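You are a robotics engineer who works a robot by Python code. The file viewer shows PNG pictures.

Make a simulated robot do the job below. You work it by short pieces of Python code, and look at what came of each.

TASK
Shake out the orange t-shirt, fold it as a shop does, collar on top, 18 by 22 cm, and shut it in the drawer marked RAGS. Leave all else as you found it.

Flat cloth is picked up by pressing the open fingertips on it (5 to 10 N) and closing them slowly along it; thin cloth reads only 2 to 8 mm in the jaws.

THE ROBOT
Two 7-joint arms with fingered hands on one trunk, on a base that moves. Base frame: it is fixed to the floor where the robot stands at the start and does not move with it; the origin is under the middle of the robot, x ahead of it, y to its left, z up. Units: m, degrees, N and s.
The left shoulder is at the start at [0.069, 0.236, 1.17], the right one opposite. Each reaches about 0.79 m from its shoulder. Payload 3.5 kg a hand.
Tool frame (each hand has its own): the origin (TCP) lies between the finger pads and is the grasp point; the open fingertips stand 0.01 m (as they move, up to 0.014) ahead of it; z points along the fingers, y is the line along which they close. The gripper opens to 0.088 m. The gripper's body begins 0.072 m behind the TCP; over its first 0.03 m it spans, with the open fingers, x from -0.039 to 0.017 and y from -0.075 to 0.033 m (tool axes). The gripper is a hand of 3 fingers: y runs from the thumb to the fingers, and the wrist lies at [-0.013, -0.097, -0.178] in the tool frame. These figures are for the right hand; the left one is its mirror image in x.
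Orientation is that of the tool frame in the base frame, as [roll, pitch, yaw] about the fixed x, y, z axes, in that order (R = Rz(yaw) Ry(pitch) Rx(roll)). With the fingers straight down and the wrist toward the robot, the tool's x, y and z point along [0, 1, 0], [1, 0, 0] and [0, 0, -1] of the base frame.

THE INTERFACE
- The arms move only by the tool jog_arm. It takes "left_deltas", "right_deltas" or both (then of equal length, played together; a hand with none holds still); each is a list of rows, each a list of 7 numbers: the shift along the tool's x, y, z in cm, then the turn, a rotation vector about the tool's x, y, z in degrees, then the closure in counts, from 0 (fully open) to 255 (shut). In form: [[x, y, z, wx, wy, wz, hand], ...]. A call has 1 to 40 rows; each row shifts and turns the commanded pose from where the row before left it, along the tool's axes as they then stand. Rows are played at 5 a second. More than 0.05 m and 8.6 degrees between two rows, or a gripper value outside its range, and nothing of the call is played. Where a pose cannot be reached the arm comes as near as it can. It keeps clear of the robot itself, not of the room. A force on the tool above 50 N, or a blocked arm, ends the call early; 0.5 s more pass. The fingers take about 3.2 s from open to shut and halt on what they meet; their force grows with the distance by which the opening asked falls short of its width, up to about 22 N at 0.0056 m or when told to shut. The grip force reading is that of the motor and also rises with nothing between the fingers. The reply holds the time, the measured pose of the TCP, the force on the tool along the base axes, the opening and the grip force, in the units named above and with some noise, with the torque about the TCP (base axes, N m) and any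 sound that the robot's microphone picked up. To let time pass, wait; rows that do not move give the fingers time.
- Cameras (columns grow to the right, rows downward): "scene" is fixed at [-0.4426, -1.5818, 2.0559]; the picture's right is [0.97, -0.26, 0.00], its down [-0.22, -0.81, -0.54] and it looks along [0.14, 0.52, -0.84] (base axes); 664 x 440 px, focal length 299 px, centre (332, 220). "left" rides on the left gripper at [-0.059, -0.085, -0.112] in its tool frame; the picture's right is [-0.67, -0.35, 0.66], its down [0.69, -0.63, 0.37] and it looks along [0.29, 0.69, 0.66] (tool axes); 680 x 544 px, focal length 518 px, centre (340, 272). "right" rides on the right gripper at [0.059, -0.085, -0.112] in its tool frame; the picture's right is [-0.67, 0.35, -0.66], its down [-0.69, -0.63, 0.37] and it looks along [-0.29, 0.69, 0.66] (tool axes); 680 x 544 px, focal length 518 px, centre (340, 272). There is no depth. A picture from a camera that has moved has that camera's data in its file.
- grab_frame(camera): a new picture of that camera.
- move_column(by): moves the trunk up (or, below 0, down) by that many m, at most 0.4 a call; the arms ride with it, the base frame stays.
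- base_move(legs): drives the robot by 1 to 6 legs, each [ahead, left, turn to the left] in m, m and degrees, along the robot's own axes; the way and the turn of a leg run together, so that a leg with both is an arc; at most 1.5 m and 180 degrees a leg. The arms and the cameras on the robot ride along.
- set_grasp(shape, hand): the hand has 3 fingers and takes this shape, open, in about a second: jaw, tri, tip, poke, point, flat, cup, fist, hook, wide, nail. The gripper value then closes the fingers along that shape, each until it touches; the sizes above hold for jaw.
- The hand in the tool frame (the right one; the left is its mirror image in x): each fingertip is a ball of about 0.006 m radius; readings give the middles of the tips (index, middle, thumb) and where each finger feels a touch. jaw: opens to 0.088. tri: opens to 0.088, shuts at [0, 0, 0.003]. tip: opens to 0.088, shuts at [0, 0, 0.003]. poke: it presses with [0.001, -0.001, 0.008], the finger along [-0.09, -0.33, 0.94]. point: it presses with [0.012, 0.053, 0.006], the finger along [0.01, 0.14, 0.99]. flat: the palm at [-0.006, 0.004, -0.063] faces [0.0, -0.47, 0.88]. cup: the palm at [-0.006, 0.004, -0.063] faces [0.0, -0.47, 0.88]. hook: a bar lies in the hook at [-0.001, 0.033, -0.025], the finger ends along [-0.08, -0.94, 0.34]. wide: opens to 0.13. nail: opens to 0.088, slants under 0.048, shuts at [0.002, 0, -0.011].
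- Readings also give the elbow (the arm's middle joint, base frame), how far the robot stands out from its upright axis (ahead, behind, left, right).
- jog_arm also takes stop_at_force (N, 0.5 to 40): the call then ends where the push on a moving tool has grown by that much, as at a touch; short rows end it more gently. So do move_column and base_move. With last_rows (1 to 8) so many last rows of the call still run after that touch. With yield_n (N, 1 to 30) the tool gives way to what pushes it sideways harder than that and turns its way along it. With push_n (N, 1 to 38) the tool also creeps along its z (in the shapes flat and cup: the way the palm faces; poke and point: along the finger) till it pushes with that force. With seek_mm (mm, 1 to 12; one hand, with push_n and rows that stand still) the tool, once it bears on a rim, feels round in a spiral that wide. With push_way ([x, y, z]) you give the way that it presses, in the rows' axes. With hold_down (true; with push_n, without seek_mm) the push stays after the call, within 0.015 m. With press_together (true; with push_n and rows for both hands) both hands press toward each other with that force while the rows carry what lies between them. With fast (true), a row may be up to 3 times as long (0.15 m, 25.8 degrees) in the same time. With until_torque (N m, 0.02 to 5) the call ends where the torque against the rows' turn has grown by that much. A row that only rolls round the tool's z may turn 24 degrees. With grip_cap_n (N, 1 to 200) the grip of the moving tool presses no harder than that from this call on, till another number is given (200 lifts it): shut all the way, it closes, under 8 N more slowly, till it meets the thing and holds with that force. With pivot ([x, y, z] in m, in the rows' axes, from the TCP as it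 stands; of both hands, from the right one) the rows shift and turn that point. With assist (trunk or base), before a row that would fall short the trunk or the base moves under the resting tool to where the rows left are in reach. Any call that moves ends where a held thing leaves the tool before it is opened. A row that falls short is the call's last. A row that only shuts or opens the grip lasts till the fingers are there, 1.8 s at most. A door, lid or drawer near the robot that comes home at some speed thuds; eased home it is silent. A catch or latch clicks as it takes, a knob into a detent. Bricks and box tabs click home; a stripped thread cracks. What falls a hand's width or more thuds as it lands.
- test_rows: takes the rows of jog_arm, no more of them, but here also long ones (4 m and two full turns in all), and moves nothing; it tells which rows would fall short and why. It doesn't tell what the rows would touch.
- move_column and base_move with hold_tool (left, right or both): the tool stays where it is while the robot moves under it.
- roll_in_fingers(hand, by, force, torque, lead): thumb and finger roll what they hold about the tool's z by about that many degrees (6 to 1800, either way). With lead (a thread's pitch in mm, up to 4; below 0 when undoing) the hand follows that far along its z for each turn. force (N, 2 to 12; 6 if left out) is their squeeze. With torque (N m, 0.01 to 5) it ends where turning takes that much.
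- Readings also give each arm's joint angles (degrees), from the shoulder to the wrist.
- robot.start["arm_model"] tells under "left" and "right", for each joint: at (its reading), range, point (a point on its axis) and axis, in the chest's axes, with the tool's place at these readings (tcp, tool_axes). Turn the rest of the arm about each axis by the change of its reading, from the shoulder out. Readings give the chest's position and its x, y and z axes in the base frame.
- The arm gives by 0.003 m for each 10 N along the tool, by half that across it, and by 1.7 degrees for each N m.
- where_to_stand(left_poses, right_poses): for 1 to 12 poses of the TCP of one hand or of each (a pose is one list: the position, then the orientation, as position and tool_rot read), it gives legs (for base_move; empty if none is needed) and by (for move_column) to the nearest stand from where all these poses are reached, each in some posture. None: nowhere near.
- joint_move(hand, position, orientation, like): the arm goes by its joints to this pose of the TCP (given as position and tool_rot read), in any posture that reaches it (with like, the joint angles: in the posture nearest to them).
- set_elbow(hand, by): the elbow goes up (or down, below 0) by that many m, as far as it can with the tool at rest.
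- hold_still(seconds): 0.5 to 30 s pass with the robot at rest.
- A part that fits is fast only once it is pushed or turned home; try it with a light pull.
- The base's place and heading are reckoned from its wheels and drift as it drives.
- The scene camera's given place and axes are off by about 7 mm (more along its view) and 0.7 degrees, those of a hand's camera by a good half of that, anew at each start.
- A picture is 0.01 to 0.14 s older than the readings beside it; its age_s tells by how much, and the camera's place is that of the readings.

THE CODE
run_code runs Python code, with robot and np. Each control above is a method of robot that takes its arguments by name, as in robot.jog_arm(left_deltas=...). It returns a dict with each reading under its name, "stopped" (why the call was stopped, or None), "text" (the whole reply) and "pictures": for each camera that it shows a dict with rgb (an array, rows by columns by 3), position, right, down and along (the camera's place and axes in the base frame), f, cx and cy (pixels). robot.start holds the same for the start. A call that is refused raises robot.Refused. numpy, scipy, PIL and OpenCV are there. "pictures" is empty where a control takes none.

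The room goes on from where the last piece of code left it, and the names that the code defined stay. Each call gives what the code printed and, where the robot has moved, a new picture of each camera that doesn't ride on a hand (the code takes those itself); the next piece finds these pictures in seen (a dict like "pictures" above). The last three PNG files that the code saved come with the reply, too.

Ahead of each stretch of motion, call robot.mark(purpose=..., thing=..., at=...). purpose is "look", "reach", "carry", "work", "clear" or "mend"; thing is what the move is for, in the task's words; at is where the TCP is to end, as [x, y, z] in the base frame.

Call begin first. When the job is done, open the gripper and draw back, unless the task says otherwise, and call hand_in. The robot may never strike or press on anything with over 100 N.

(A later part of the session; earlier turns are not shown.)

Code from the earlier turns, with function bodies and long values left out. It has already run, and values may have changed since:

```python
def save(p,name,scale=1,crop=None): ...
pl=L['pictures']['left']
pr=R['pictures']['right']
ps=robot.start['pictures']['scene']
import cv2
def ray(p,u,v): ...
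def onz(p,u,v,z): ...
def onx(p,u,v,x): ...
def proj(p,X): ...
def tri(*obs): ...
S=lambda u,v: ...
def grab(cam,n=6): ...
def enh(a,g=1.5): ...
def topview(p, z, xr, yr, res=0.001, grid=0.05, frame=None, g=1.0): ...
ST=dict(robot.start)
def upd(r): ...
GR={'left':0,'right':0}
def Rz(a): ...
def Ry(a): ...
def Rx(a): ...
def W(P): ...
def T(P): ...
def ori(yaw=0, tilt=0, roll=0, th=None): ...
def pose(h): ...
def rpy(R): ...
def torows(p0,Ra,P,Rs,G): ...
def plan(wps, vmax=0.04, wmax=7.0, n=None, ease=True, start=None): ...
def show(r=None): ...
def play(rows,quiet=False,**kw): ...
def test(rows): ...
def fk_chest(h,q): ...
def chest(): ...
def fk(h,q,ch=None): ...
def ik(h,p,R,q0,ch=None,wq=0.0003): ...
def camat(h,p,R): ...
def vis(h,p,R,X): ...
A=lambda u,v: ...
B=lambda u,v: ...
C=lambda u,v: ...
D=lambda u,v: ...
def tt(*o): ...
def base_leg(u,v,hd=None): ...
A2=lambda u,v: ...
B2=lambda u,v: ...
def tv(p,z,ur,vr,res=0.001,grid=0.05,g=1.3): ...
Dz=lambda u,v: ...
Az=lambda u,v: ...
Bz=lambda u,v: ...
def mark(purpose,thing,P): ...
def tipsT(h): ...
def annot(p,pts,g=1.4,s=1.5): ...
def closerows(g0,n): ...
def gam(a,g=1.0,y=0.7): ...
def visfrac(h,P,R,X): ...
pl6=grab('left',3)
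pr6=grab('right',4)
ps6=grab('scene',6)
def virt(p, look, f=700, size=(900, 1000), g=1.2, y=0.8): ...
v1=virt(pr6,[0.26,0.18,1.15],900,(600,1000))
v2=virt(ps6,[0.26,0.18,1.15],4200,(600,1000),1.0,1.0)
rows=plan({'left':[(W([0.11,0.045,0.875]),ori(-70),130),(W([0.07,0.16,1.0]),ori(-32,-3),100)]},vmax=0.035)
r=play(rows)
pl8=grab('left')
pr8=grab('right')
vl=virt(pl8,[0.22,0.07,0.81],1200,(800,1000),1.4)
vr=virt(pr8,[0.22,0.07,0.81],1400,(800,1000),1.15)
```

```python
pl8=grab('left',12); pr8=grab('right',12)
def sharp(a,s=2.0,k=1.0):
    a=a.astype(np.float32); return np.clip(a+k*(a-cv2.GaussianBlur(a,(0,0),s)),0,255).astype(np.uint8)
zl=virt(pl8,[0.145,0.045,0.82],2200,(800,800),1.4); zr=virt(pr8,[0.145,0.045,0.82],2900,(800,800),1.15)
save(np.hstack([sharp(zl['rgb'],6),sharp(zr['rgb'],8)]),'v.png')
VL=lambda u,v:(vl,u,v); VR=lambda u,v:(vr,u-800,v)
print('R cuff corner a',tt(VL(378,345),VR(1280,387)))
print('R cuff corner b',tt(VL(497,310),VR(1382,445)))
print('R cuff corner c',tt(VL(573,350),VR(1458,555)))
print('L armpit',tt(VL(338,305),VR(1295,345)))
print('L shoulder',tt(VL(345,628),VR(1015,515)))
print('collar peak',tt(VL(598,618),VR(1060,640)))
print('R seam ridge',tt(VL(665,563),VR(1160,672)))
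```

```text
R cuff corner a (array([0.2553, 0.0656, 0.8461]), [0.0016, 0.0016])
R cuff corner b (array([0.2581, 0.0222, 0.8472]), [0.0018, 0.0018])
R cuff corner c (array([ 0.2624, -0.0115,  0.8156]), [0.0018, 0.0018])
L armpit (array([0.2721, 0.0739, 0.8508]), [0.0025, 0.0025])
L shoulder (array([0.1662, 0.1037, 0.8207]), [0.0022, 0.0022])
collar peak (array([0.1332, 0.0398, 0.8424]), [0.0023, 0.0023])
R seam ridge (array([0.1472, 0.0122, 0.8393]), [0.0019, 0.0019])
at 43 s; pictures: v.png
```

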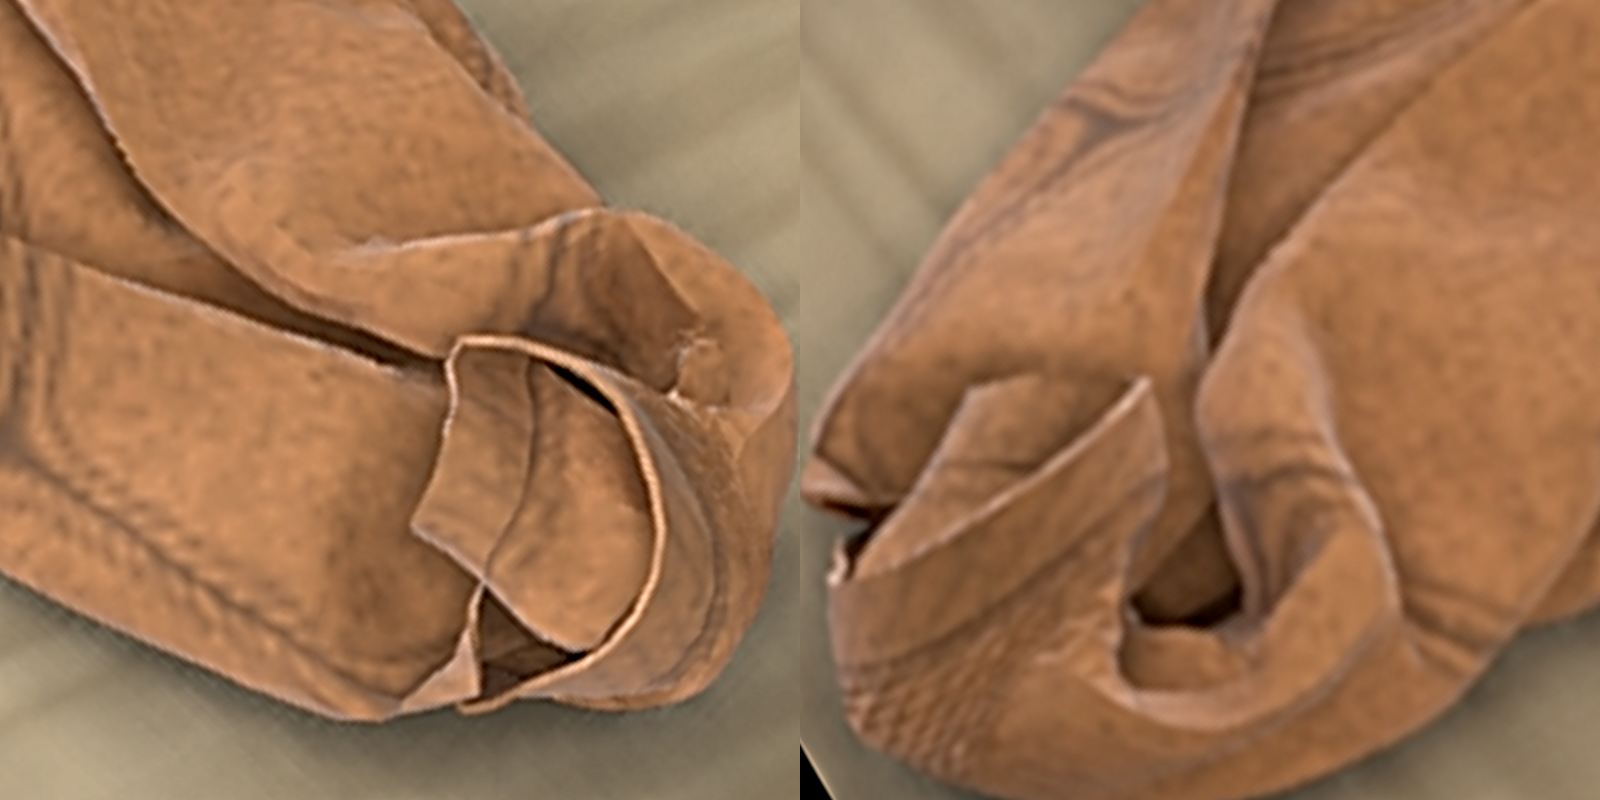

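```python
ZL=lambda u,v:(zl,u,v); ZR=lambda u,v:(zr,u-800,v)
def epi(p1,u,v,p2,zs):
    return [(z,proj(p2,onz(p1,u,v,z)).round(0).tolist(),T(onz(p1,u,v,z))[:2].round(3).tolist()) for z in zs]
print('crest seam',tt(ZL(560,222),ZR(1350,475)))
print('junction',tt(ZL(530,330),ZR(1228,480)))
print('crest far',tt(ZL(340,256),ZR(1300,320)))
print('collar corner',tt(ZL(412,525),ZR(972,392)))
print('collar peak',tt(ZL(458,342),ZR(1145,378)))
print('L shoulder',tt(ZL(5,445),ZR(1095,125)))
print('L neck',tt(ZL(385,715),ZR(812,485)))
for q in [(600,210),(680,395),(300,305),(400,350),(250,330),(390,372),(100,265),(0,580),(150,650)]:
    print(q,epi(zl,*q,zr,[0.80,0.815,0.83,0.845]))
im=np.hstack([sharp(zl['rgb'],6),sharp(zr['rgb'],8)])
qr=np.array(ST['right_joint angles']); 
for y in (90,110,125,140): print(y,ik('right',W([0.147,0.015,0.825]),ori(y),qr))
```

```text
crest seam (array([0.148 , 0.0115, 0.8386]), [0.0021, 0.0021])
junction (array([0.1362, 0.0246, 0.8323]), [0.002, 0.002])
crest far (array([0.1645, 0.0426, 0.8313]), [0.0031, 0.0031])
collar corner (array([0.1153, 0.0598, 0.8325]), [0.0017, 0.0017])
collar peak (array([0.1333, 0.0402, 0.8433]), [0.0024, 0.0024])
L shoulder (array([0.1692, 0.1034, 0.8176]), [0.0026, 0.0026])
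L neck (array([0.0962, 0.0743, 0.812 ]), [0.0045, 0.0045])
(600, 210) [(0.8, [795.0, 644.0], [0.174, -0.016]), (0.815, [721.0, 587.0], [0.164, -0.008]), (0.83, [644.0, 528.0], [0.155, -0.0]), (0.845, [562.0, 465.0], [0.145, 0.008])]
(680, 395) [(0.8, [532.0, 736.0], [0.132, -0.005]), (0.815, [463.0, 676.0], [0.125, 0.003]), (0.83, [390.0, 613.0], [0.117, 0.01]), (0.845, [312.0, 547.0], [0.109, 0.018])]
(300, 305) [(0.8, [600.0, 367.0], [0.184, 0.042]), (0.815, [535.0, 320.0], [0.174, 0.048]), (0.83, [467.0, 270.0], [0.164, 0.053]), (0.845, [394.0, 217.0], [0.154, 0.058])]
(400, 350) [(0.8, [554.0, 462.0], [0.166, 0.032]), (0.815, [488.0, 412.0], [0.157, 0.038]), (0.83, [419.0, 359.0], [0.147, 0.044]), (0.845, [346.0, 302.0], [0.138, 0.049])]
(250, 330) [(0.8, [559.0, 328.0], [0.184, 0.053]), (0.815, [495.0, 282.0], [0.174, 0.057]), (0.83, [428.0, 233.0], [0.163, 0.062]), (0.845, [357.0, 181.0], [0.153, 0.067])]
(390, 372) [(0.8, [522.0, 456.0], [0.163, 0.036]), (0.815, [458.0, 406.0], [0.154, 0.042]), (0.83, [389.0, 353.0], [0.145, 0.047]), (0.845, [317.0, 297.0], [0.136, 0.053])]
(100, 265) [(0.8, [623.0, 192.0], [0.211, 0.069]), (0.815, [560.0, 150.0], [0.199, 0.073]), (0.83, [494.0, 106.0], [0.188, 0.077]), (0.845, [424.0, 59.0], [0.177, 0.081])]
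(0, 580) [(0.8, [232.0, 171.0], [0.16, 0.113]), (0.815, [177.0, 130.0], [0.151, 0.115]), (0.83, [119.0, 86.0], [0.142, 0.117]), (0.845, [57.0, 40.0], [0.133, 0.119])]
(150, 650) [(0.8, [163.0, 293.0], [0.136, 0.098]), (0.815, [108.0, 249.0], [0.128, 0.101]), (0.83, [50.0, 201.0], [0.12, 0.103]), (0.845, [-12.0, 150.0], [0.112, 0.106])]
90 (array([ 46.8,  27.1, -40.2,  91.6,  95.3, -87.1, -14.6]), 0.0, 0.0, array([ 0.61 , -0.38 ,  0.962]))
110 (array([  49.6,   21.4,  -36.1,   81.7,  107.7, -103.3,  -30.7]), 0.0, 0.0, array([ 0.616, -0.347,  0.964]))
125 (array([  52.6,   16.8,  -33.8,   73.7,  115.1, -117. ,  -39. ]), 0.0, 0.0, array([ 0.62 , -0.319,  0.969]))
140 (array([  55.8,   12.1,  -31.7,   65.7,  121.5, -131.8,  -44.9]), 0.0001, 0.0, array([ 0.623, -0.29 ,  0.978]))
at 43 s; pictures: none, as the robot has not moved
```

```python
RLg=ori(-70,25); RRg=ori(112,4)
PLg=np.array([0.167,0.112,0.816]); PRg=np.array([0.155,0.024,0.829])
rows=plan({'left':[(W(PLg+[-0.01,0.035,0.06]),RLg,165)],'right':[(W(PRg+[0,-0.002,0.045]),RRg,175)]},vmax=0.035)
r=test(rows)
full={k:v+plan({'left':[(W(PLg),RLg,165)],'right':[(W(PRg),RRg,175)]},start={'left':(W(PLg+[-0.01,0.035,0.06]),RLg,165),'right':(W(PRg+[0,-0.002,0.045]),RRg,175)},vmax=0.02)[k] for k,v in rows.items()}
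r2=test(full)
if 'every row' in r['text']:
    mark('reach','orange t-shirt shoulders',PRg)
    r=play(rows)
    pl9=grab('left'); pr9=grab('right')
    tr=tipsT('right')-T(pose('right')[0])+PRg; tl=tipsT('left')-T(pose('left')[0])+PLg
    print(tr,tl)
    save(annot(pl9,list(tr)+list(tl),1.4),'l.png'); save(annot(pr9,list(tr)+list(tl),1.2),'r.png')
```

```text
13 rows: every row is in reach
left fingertips at the last pose, as now bent (base frame): [[0.721, 0.057, 0.887], [0.733, 0.065, 0.887], [0.693, 0.111, 0.86]]
right fingertips at the last pose, as now bent (base frame): [[0.706, -0.007, 0.874], [0.717, 0.001, 0.874], [0.754, -0.07, 0.87]]
18 rows: every row is in reach
left fingertips at the last pose, as now bent (base frame): [[0.738, 0.025, 0.827], [0.751, 0.033, 0.827], [0.71, 0.079, 0.8]]
right fingertips at the last pose, as now bent (base frame): [[0.705, -0.005, 0.829], [0.717, 0.003, 0.829], [0.754, -0.067, 0.824]]
left T [0.1573 0.1472 0.8762] rot [154.9, 0.2, 32.4] F [0.8, -0.1, 0.2] w 0.0304 gf 0.1 elbowT [-0.124  0.467  0.959] q [27.7, 44.7, -25.5, 107.4, 101.5, -57.6, -25.3]
right T [0.1549 0.0217 0.8748] rot [176.1, -0.2, -145.9] F [-0.1, -0.5, 2.1] w 0.0266 gf 0.0 elbowT [-0.005 -0.261  0.986] q [54.4, 22.9, -34.7, 82.5, 116.8, -106.6, -27.5]
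clock 46.4 stopped None base [0.2757, -0.1174, 11.9] chest [0.2876, -0.1148, 1.1604] [-0.237, 0.218]
  > left joints allow a turn about the tool's z of: [220.0, -120.0]
  > right joints allow a turn about the tool's z of: [140.0, -200.0]
[[0.14270982 0.03962994 0.8276    ]
 [0.15610982 0.04512994 0.8267    ]
 [0.16240982 0.00512994 0.8268    ]] [[0.16965641 0.08999683 0.8223    ]
 [0.18205641 0.09589683 0.8209    ]
 [0.16035641 0.12849683 0.8036    ]]
at 46 s; pictures: scene, l.png, r.png
```

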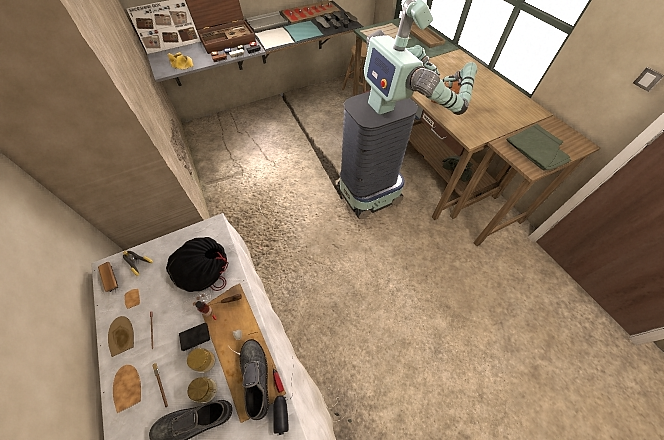

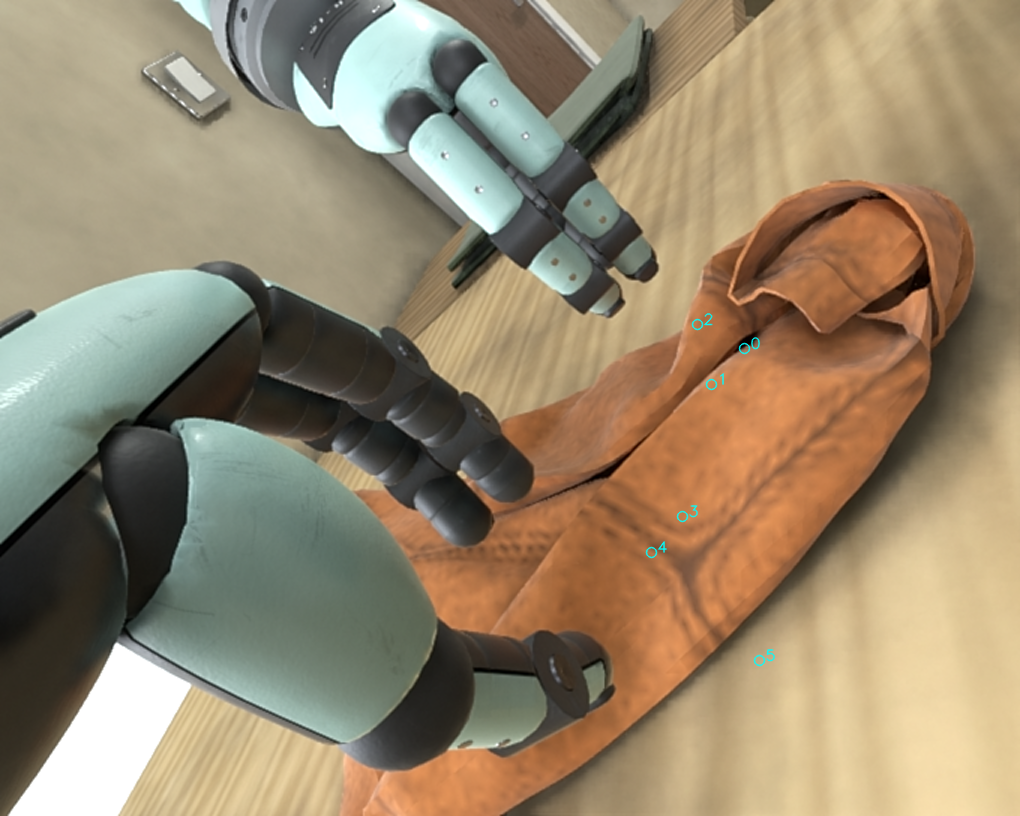

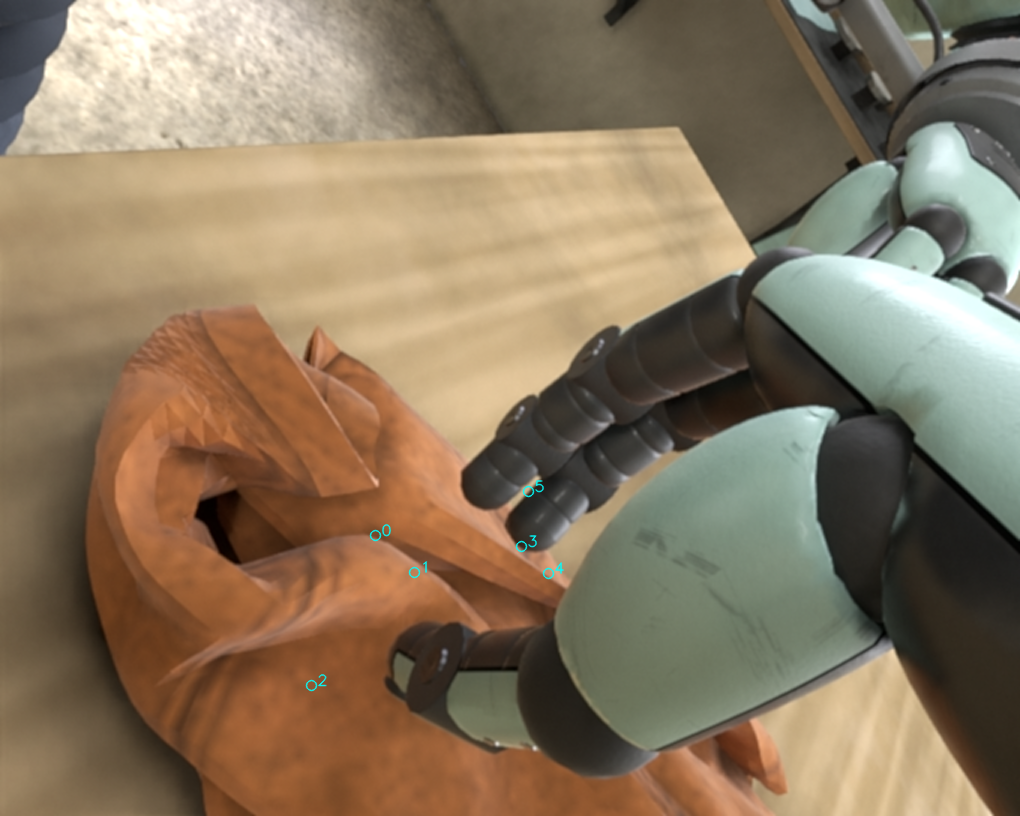

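```python
PLg=np.array([0.165,0.111,0.818]); PRg=np.array([0.154,0.022,0.830])
mark('reach','orange t-shirt shoulders',PRg)
r=play(plan({'left':[(W(PLg),RLg,165)],'right':[(W(PRg),RRg,175)]},vmax=0.02))
r=play({'left_deltas':closerows(165,7),'right_deltas':closerows(175,7)})
pl10=grab('left',3); pr10=grab('right',3)
save(gam(pl10['rgb'],1.3,0.9),'l.png',1.5); save(gam(pr10['rgb'],1.2,0.9),'r.png',1.5)
```

```text
left T [0.1644 0.1111 0.8187] rot [155.3, -0.2, 31.9] F [1.7, 1.9, 4.3] w 0.0308 gf 0.1 elbowT [-0.12   0.428  0.931] q [28.0, 36.1, -30.2, 98.5, 96.0, -54.3, -32.5]
right T [0.1535 0.0224 0.8297] rot [175.7, 0.0, -145.9] F [-1.2, -1.1, 4.1] w 0.0266 gf 0.0 elbowT [-0.019 -0.253  0.966] q [50.6, 20.2, -34.7, 78.1, 111.7, -103.5, -34.9]
clock 47.8 stopped None base [0.2757, -0.1174, 11.9] chest [0.2869, -0.1149, 1.1605] [-0.237, 0.218]
  > left_touch: [-, -, [-0.0023, -0.0251, 0.01]]
  > left joints allow a turn about the tool's z of: [220.0, -90.0]
  > right joints allow a turn about the tool's z of: [130.0, -190.0]
left T [0.1649 0.1106 0.8175] rot [155.2, -0.1, 31.8] F [2.2, 1.2, 0.5] w 0.0018 gf 0.1 elbowT [-0.12   0.428  0.93 ] q [27.9, 36.0, -30.2, 98.4, 96.0, -54.3, -32.7]
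right T [0.154  0.0223 0.8296] rot [175.7, 0.0, -145.9] F [-1.3, -1.2, 4.1] w 0.0028 gf 22.2 elbowT [-0.019 -0.253  0.966] q [50.6, 20.3, -34.7, 78.2, 111.7, -103.5, -34.8]
clock 50.7 stopped stopped in row 7 (left hand): the held thing left the tool; the commanded pose is now the measured one base [0.2757, -0.1174, 11.9] chest [0.2877, -0.1149, 1.1604] [-0.237, 0.218]
  > left_mean force: [2.18, 1.23, 1.03]
  > right_mean force: [-1.25, -1.09, 4.15]
  > left joints allow a turn about the tool's z of: [220.0, -90.0]
  > right joints allow a turn about the tool's z of: [130.0, -190.0]
  > stopped in row 7 (left hand): the held thing left the tool; the commanded pose is now the measured one
at 51 s; pictures: scene, l.png, r.png
```

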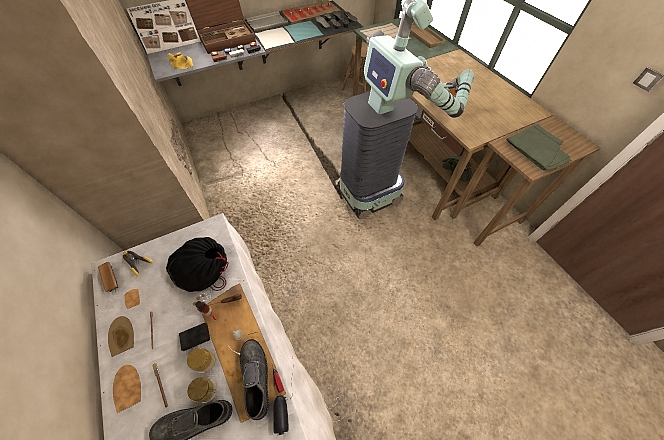

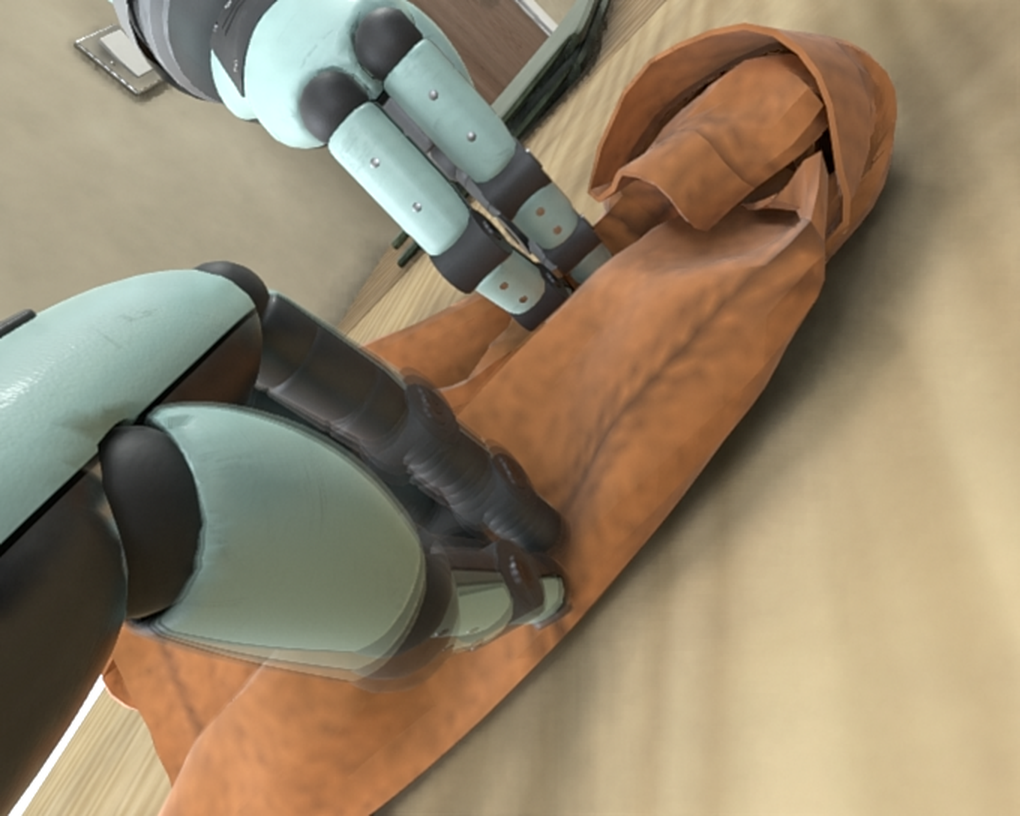

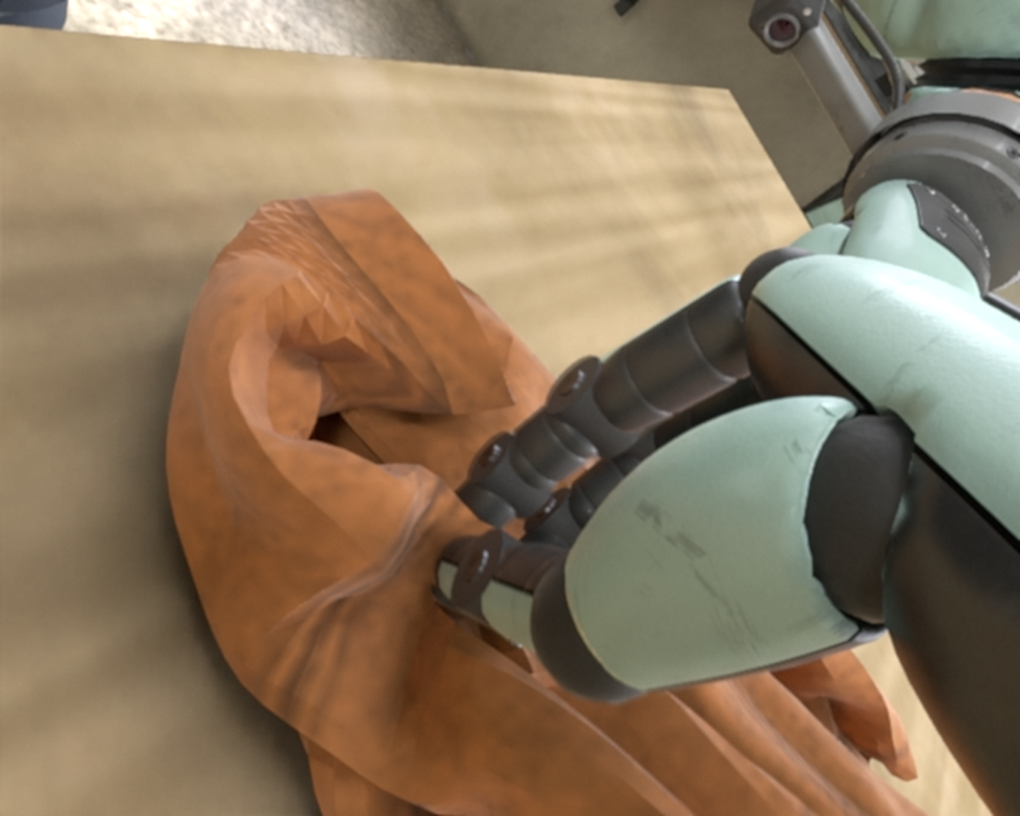

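```python
GR['left']=255; GR['right']=255
RLg=ori(-68,3); PLg=np.array([0.161,0.114,0.818])
rows=plan({'left':[(W([0.162,0.116,0.838]),ori(-69,15),215),(W(PLg+[0,0,0.018]),RLg,165),(W(PLg),RLg,165)],'right':[(W([0.152,0.012,0.845]),ori(108,4),255),(W([0.15,-0.008,0.858]),ori(100,4),255),(W([0.15,-0.012,0.86]),ori(97,4),255)]},vmax=0.02)
r=test(rows)
if 'every row' in r['text']:
    mark('mend','orange t-shirt left shoulder',PLg)
    r=play(rows)
    pl10=grab('left',3); pr10=grab('right',3)
    save(gam(pl10['rgb'],1.3,0.9),'l.png',1.5); save(gam(pr10['rgb'],1.2,0.9),'r.png',1.5)
```

```text
8 rows: every row is in reach
left fingertips at the last pose, as now bent (base frame): [[0.716, 0.049, 0.814], [0.727, 0.058, 0.815], [0.719, 0.057, 0.815]]
right fingertips at the last pose, as now bent (base frame): [[0.726, -0.066, 0.857], [0.742, -0.064, 0.859], [0.734, -0.073, 0.859]]
left T [0.1606 0.1136 0.8182] rot [177.0, -0.2, 34.0] F [0.7, 1.3, -0.1] w 0.0311 gf 0.0 elbowT [-0.064  0.428  0.971] q [41.0, 39.6, -41.8, 102.0, 82.7, -70.0, 0.9]
right T [ 0.1495 -0.0125  0.8605] rot [176.0, -0.1, -160.9] F [-1.4, 0.2, 2.0] w 0.001 gf 21.4 elbowT [-0.039 -0.302  0.964] q [45.7, 28.7, -31.9, 93.4, 107.2, -97.6, -19.5]
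clock 53.3 stopped None base [0.2757, -0.1174, 11.9] chest [0.2878, -0.1152, 1.1604] [-0.237, 0.218]
  > left joints allow a turn about the tool's z of: [230.0, -120.0]
  > right joints allow a turn about the tool's z of: [130.0, -210.0]
at 54 s; pictures: scene, l.png, r.png
```

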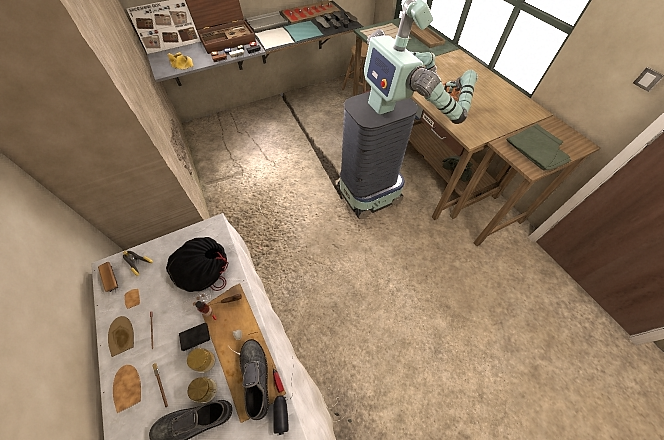

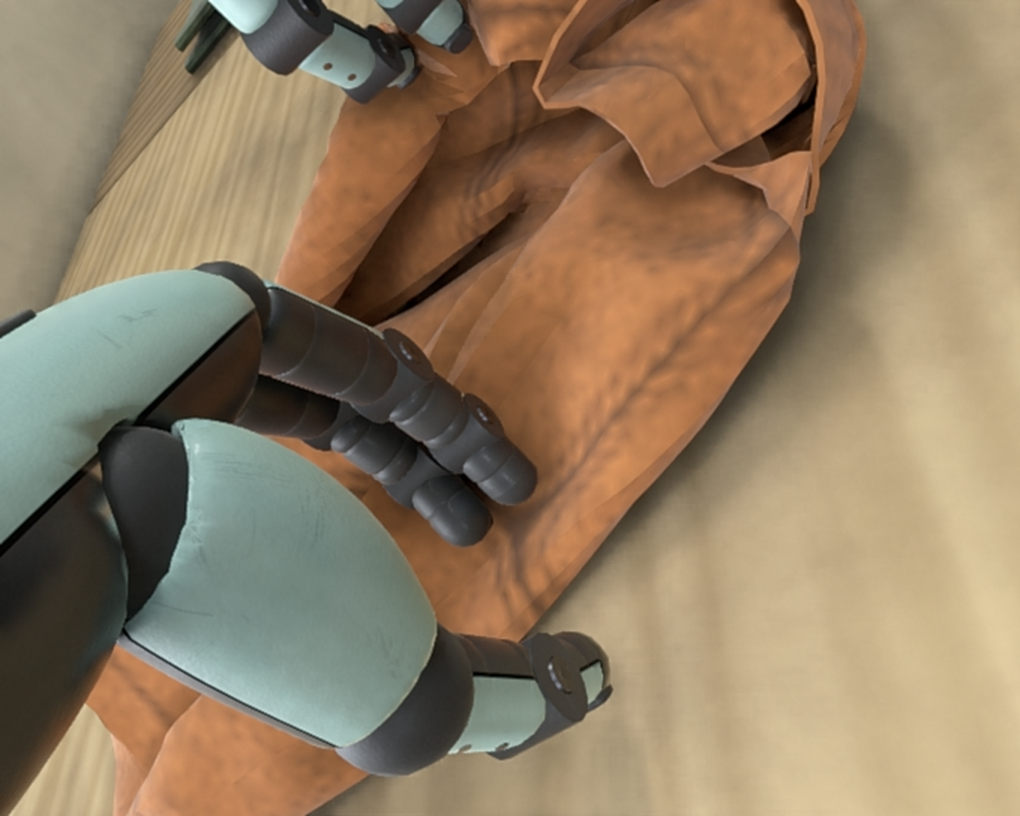

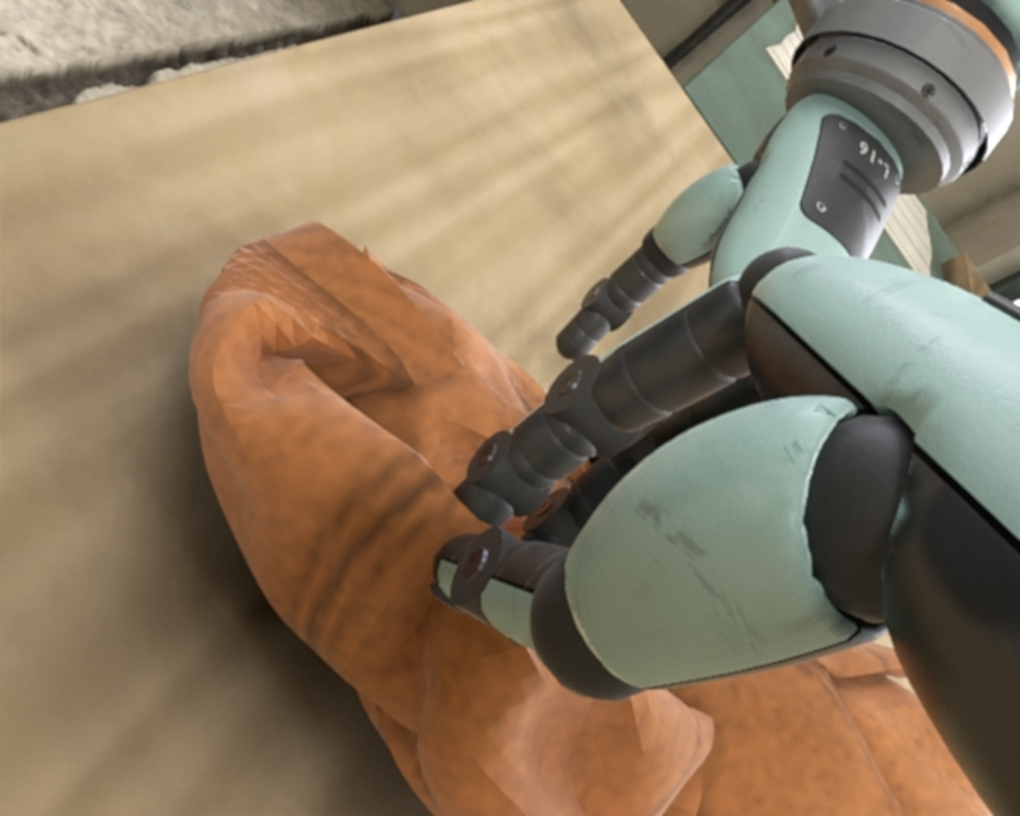

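```python
mark('mend','orange t-shirt left shoulder',[0.161,0.114,0.809])
r=play({'left_deltas':[[0,0,0.5,0,0,0,165]]+[[0,0,0,0,0,0,165]]*2+closerows(165,8)},push_n=6)
print(tipsT('left'))
pl10=grab('left',3); pr10=grab('right',3)
save(gam(pl10['rgb'],1.3,0.9),'l.png',1.5); save(gam(pr10['rgb'],1.2,0.9),'r.png',1.5)
```

```text
left T [0.1614 0.1125 0.8092] rot [176.8, -0.2, 33.9] F [1.2, 0.3, 5.8] w 0.0059 gf 22.0 elbowT [-0.066  0.425  0.967] q [40.3, 38.8, -42.0, 100.6, 82.0, -68.6, -0.9]
right T [ 0.1497 -0.0123  0.8604] rot [176.0, -0.1, -160.9] F [-1.6, -1.1, 2.5] w 0.001 gf 21.9 elbowT [-0.037 -0.301  0.964] q [45.8, 28.6, -31.9, 93.1, 107.2, -97.6, -19.7]
clock 58.2 stopped None base [0.2757, -0.1174, 11.9] chest [0.2872, -0.1156, 1.1604] [-0.237, 0.218]
  > left_mean force: [0.21, 0.87, 5.26]
  > right_mean force: [-1.72, -0.59, 2.41]
  > left joints allow a turn about the tool's z of: [230.0, -110.0]
[[0.1554 0.1037 0.8072]
 [0.1721 0.1087 0.8083]
 [0.1583 0.1151 0.8088]]
at 59 s; pictures: scene, l.png, r.png
```

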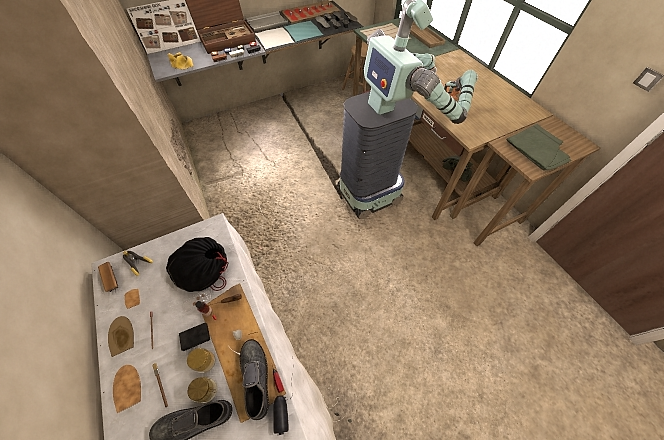

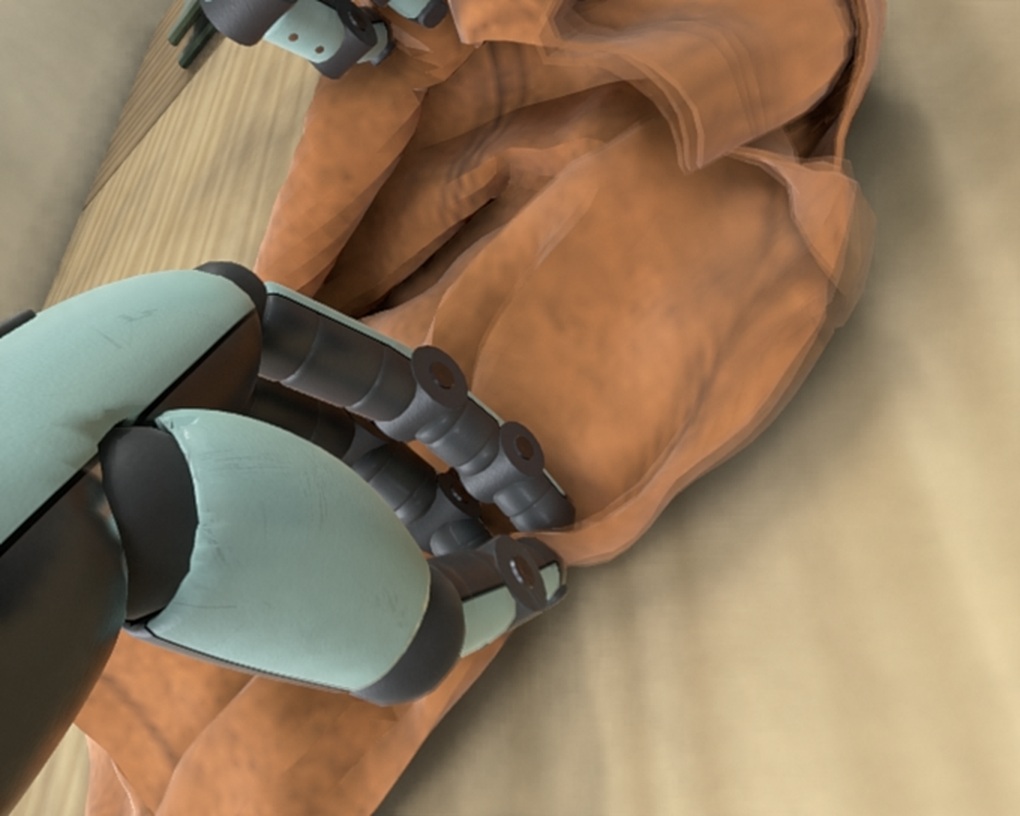

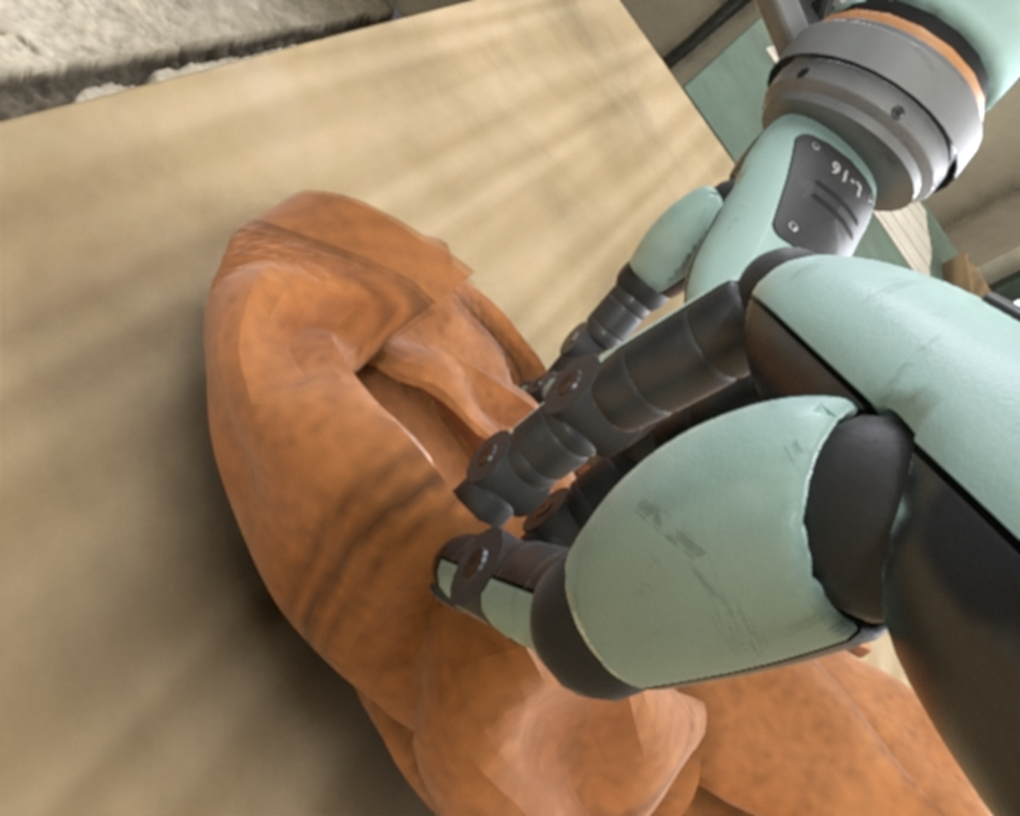

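```python
rows=plan({'left':[(W([0.165,0.125,0.87]),ori(-60,3),255),(W([0.21,0.155,1.08]),ori(-35,10),255),(W([0.25,0.16,1.30]),ori(-20,20),255)],
           'right':[(W([0.155,-0.03,0.89]),ori(80,4),255),(W([0.21,-0.075,1.08]),ori(42,10),255),(W([0.25,-0.08,1.30]),ori(20,20),255)]},vmax=0.04)
r=test(rows)
def look3(look=None,f=4200):
    global pl,pr,ps
    pl=grab('left',3); pr=grab('right',3); ps=grab('scene',4)
    save(gam(pl['rgb'],1.3,0.85),'l.png',1.3); save(gam(pr['rgb'],1.2,0.85),'r.png',1.3)
    if look is not None: save(virt(ps,look,f,(900,900),1.0,1.0)['rgb'],'s.png')
if 'every row' in r['text']:
    mark('work','orange t-shirt',[0.25,-0.08,1.30])
    r=play(rows); look3([0.25,0.04,1.1],3200)
```

```text
17 rows: every row is in reach
left fingertips at the last pose, as now bent (base frame): [[0.801, 0.107, 1.296], [0.803, 0.128, 1.297], [0.797, 0.117, 1.296]]
right fingertips at the last pose, as now bent (base frame): [[0.848, -0.107, 1.3], [0.853, -0.123, 1.3], [0.843, -0.117, 1.298]]
left T [0.2519 0.1592 1.2963] rot [160.1, -0.3, 81.9] F [-0.4, -0.1, -1.1] w 0.001 gf 21.9 elbowT [0.017 0.419 1.244] q [96.8, 55.1, -33.9, 96.5, 99.8, -105.6, 70.8]
right T [ 0.2486 -0.0804  1.3002] rot [159.9, 0.2, 122.1] F [-0.6, -2.3, 2.4] w 0.0007 gf 21.8 elbowT [ 0.03  -0.327  1.228] q [94.5, 49.5, -27.0, 96.1, 98.9, -113.6, 72.8]
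clock 64.5 stopped None base [0.2757, -0.1174, 11.9] chest [0.2885, -0.1153, 1.1597] [-0.237, 0.218]
  > left joints allow a turn about the tool's z of: [100.0, -110.0]
  > right joints allow a turn about the tool's z of: [110.0, -100.0]
at 66 s; pictures: scene, l.png, r.png, s.png
```

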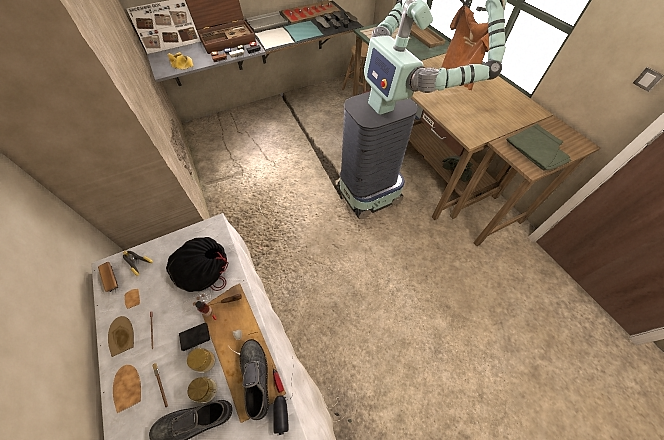

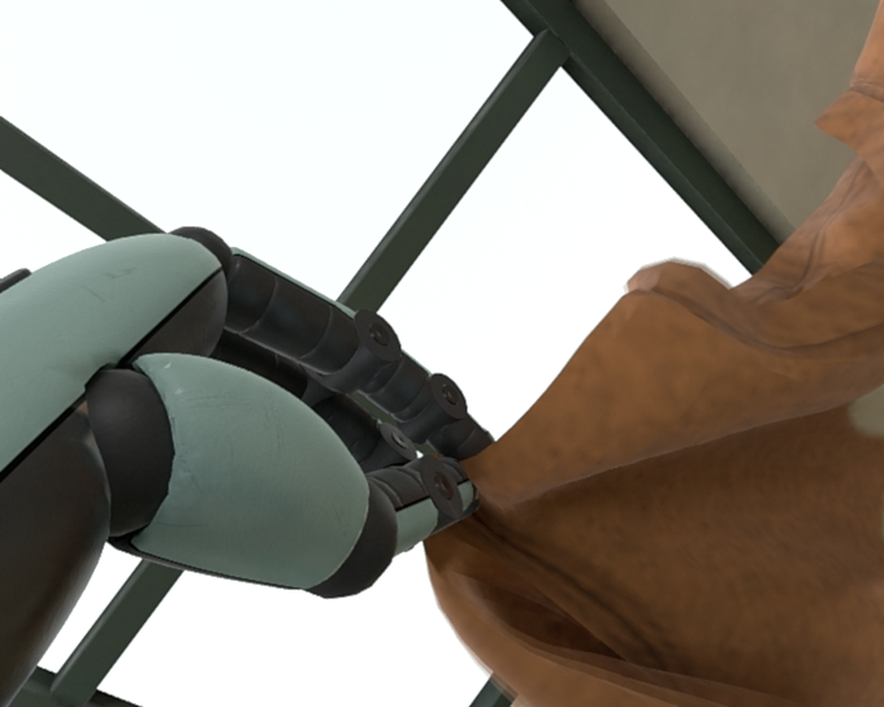

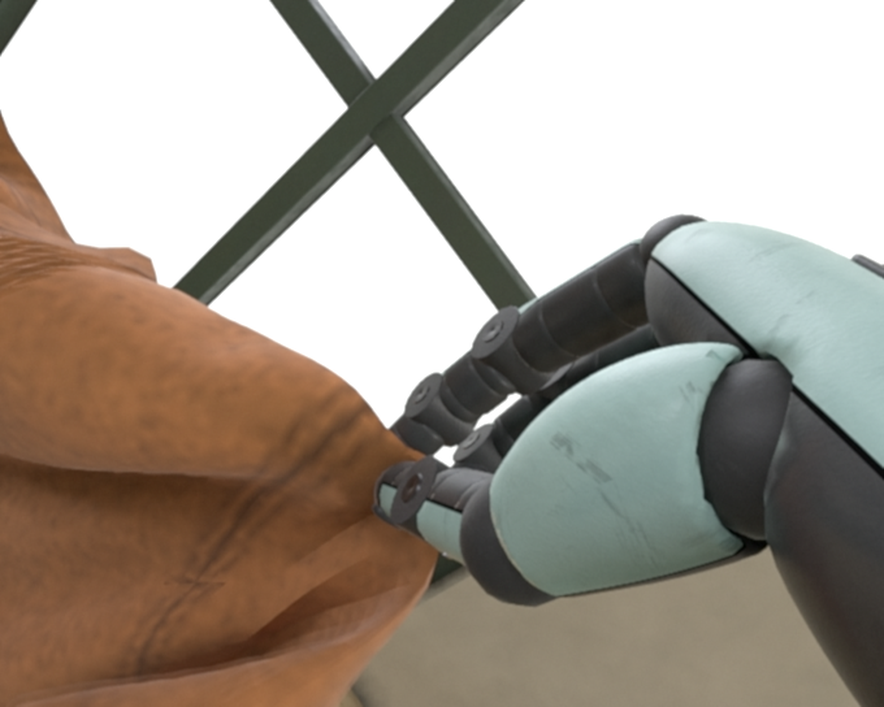

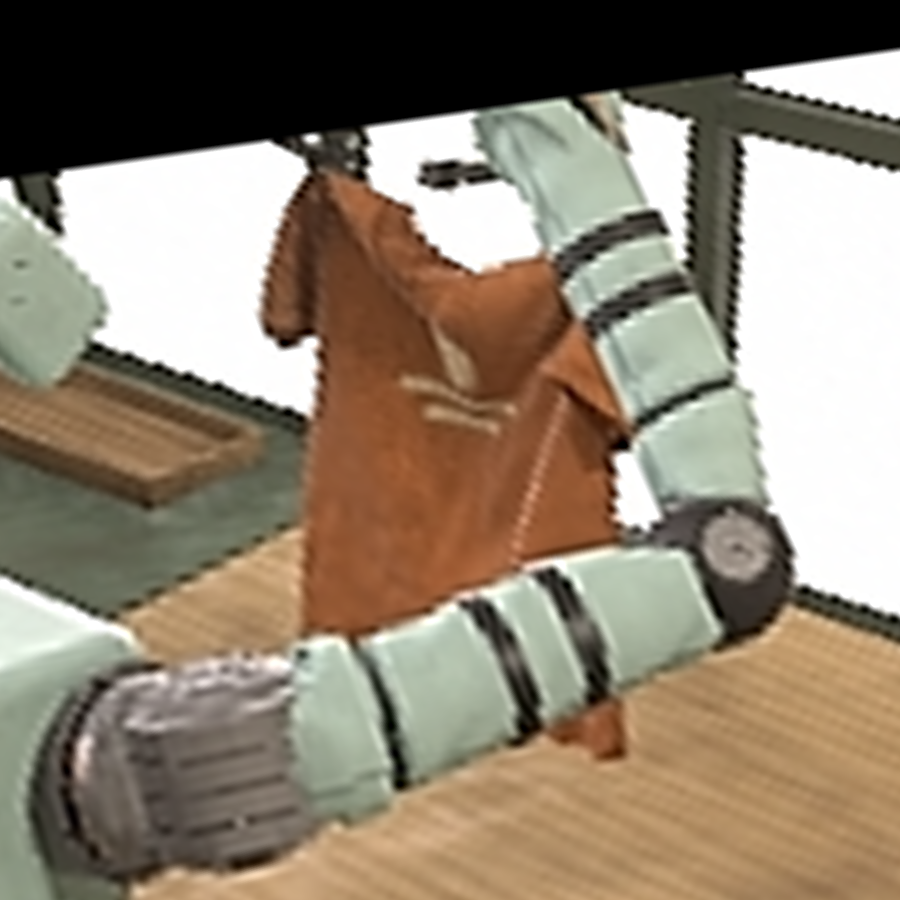

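```python
PL0=np.array([0.25,0.177,1.33]); PR0=np.array([0.25,-0.097,1.33]); RL0=ori(-20,20); RR0=ori(20,20)
rows=plan({'left':[(W(PL0),RL0,255)],'right':[(W(PR0),RR0,255)]},vmax=0.02,ease=False)
offs=[[0.03,0,0.05],[-0.02,0,-0.04],[0.04,0,0.06],[-0.02,0,-0.04],[0.04,0,0.06],[-0.02,0,-0.04],[0,0,-0.03]]
seq=[]
for o in offs: seq+= [o,o] 
for h,P0,R_ in(('left',PL0,RL0),('right',PR0,RR0)):
    rows[h+'_deltas']+=torows(W(P0),R_,[W(P0+o) for o in seq],[R_]*len(seq),[255]*len(seq))
r=test(rows)
if 'every row' in r['text']:
    mark('work','shake out the orange t-shirt',PR0+[0,0,-0.03])
    r=play(rows,fast=True)
    r=upd(robot.hold_still(seconds=1.5)); look3([0.25,0.04,1.1],3200)
```

```text
16 rows: every row is in reach
left fingertips at the last pose, as now bent (base frame): [[0.798, 0.127, 1.299], [0.796, 0.144, 1.3], [0.793, 0.135, 1.301]]
right fingertips at the last pose, as now bent (base frame): [[0.853, -0.123, 1.299], [0.857, -0.139, 1.3], [0.848, -0.132, 1.298]]
left T [0.2495 0.1769 1.3002] rot [160.2, 0.4, 82.3] F [-0.5, -0.9, 0.3] w 0.001 gf 22.1 elbowT [0.011 0.43  1.244] q [96.0, 57.4, -32.4, 96.6, 101.8, -105.8, 69.8]
right T [ 0.2496 -0.0964  1.2997] rot [159.8, -0.3, 121.7] F [-3.4, -3.1, 1.8] w 0.0007 gf 22.3 elbowT [ 0.025 -0.339  1.225] q [93.1, 51.4, -25.6, 96.6, 99.6, -113.2, 71.7]
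clock 71.0 stopped None base [0.2757, -0.1174, 11.9] chest [0.2891, -0.1151, 1.1591] [-0.237, 0.218]
  > left joints allow a turn about the tool's z of: [90.0, -110.0]
  > right joints allow a turn about the tool's z of: [110.0, -100.0]
at 74 s; pictures: scene, l.png, r.png, s.png
```

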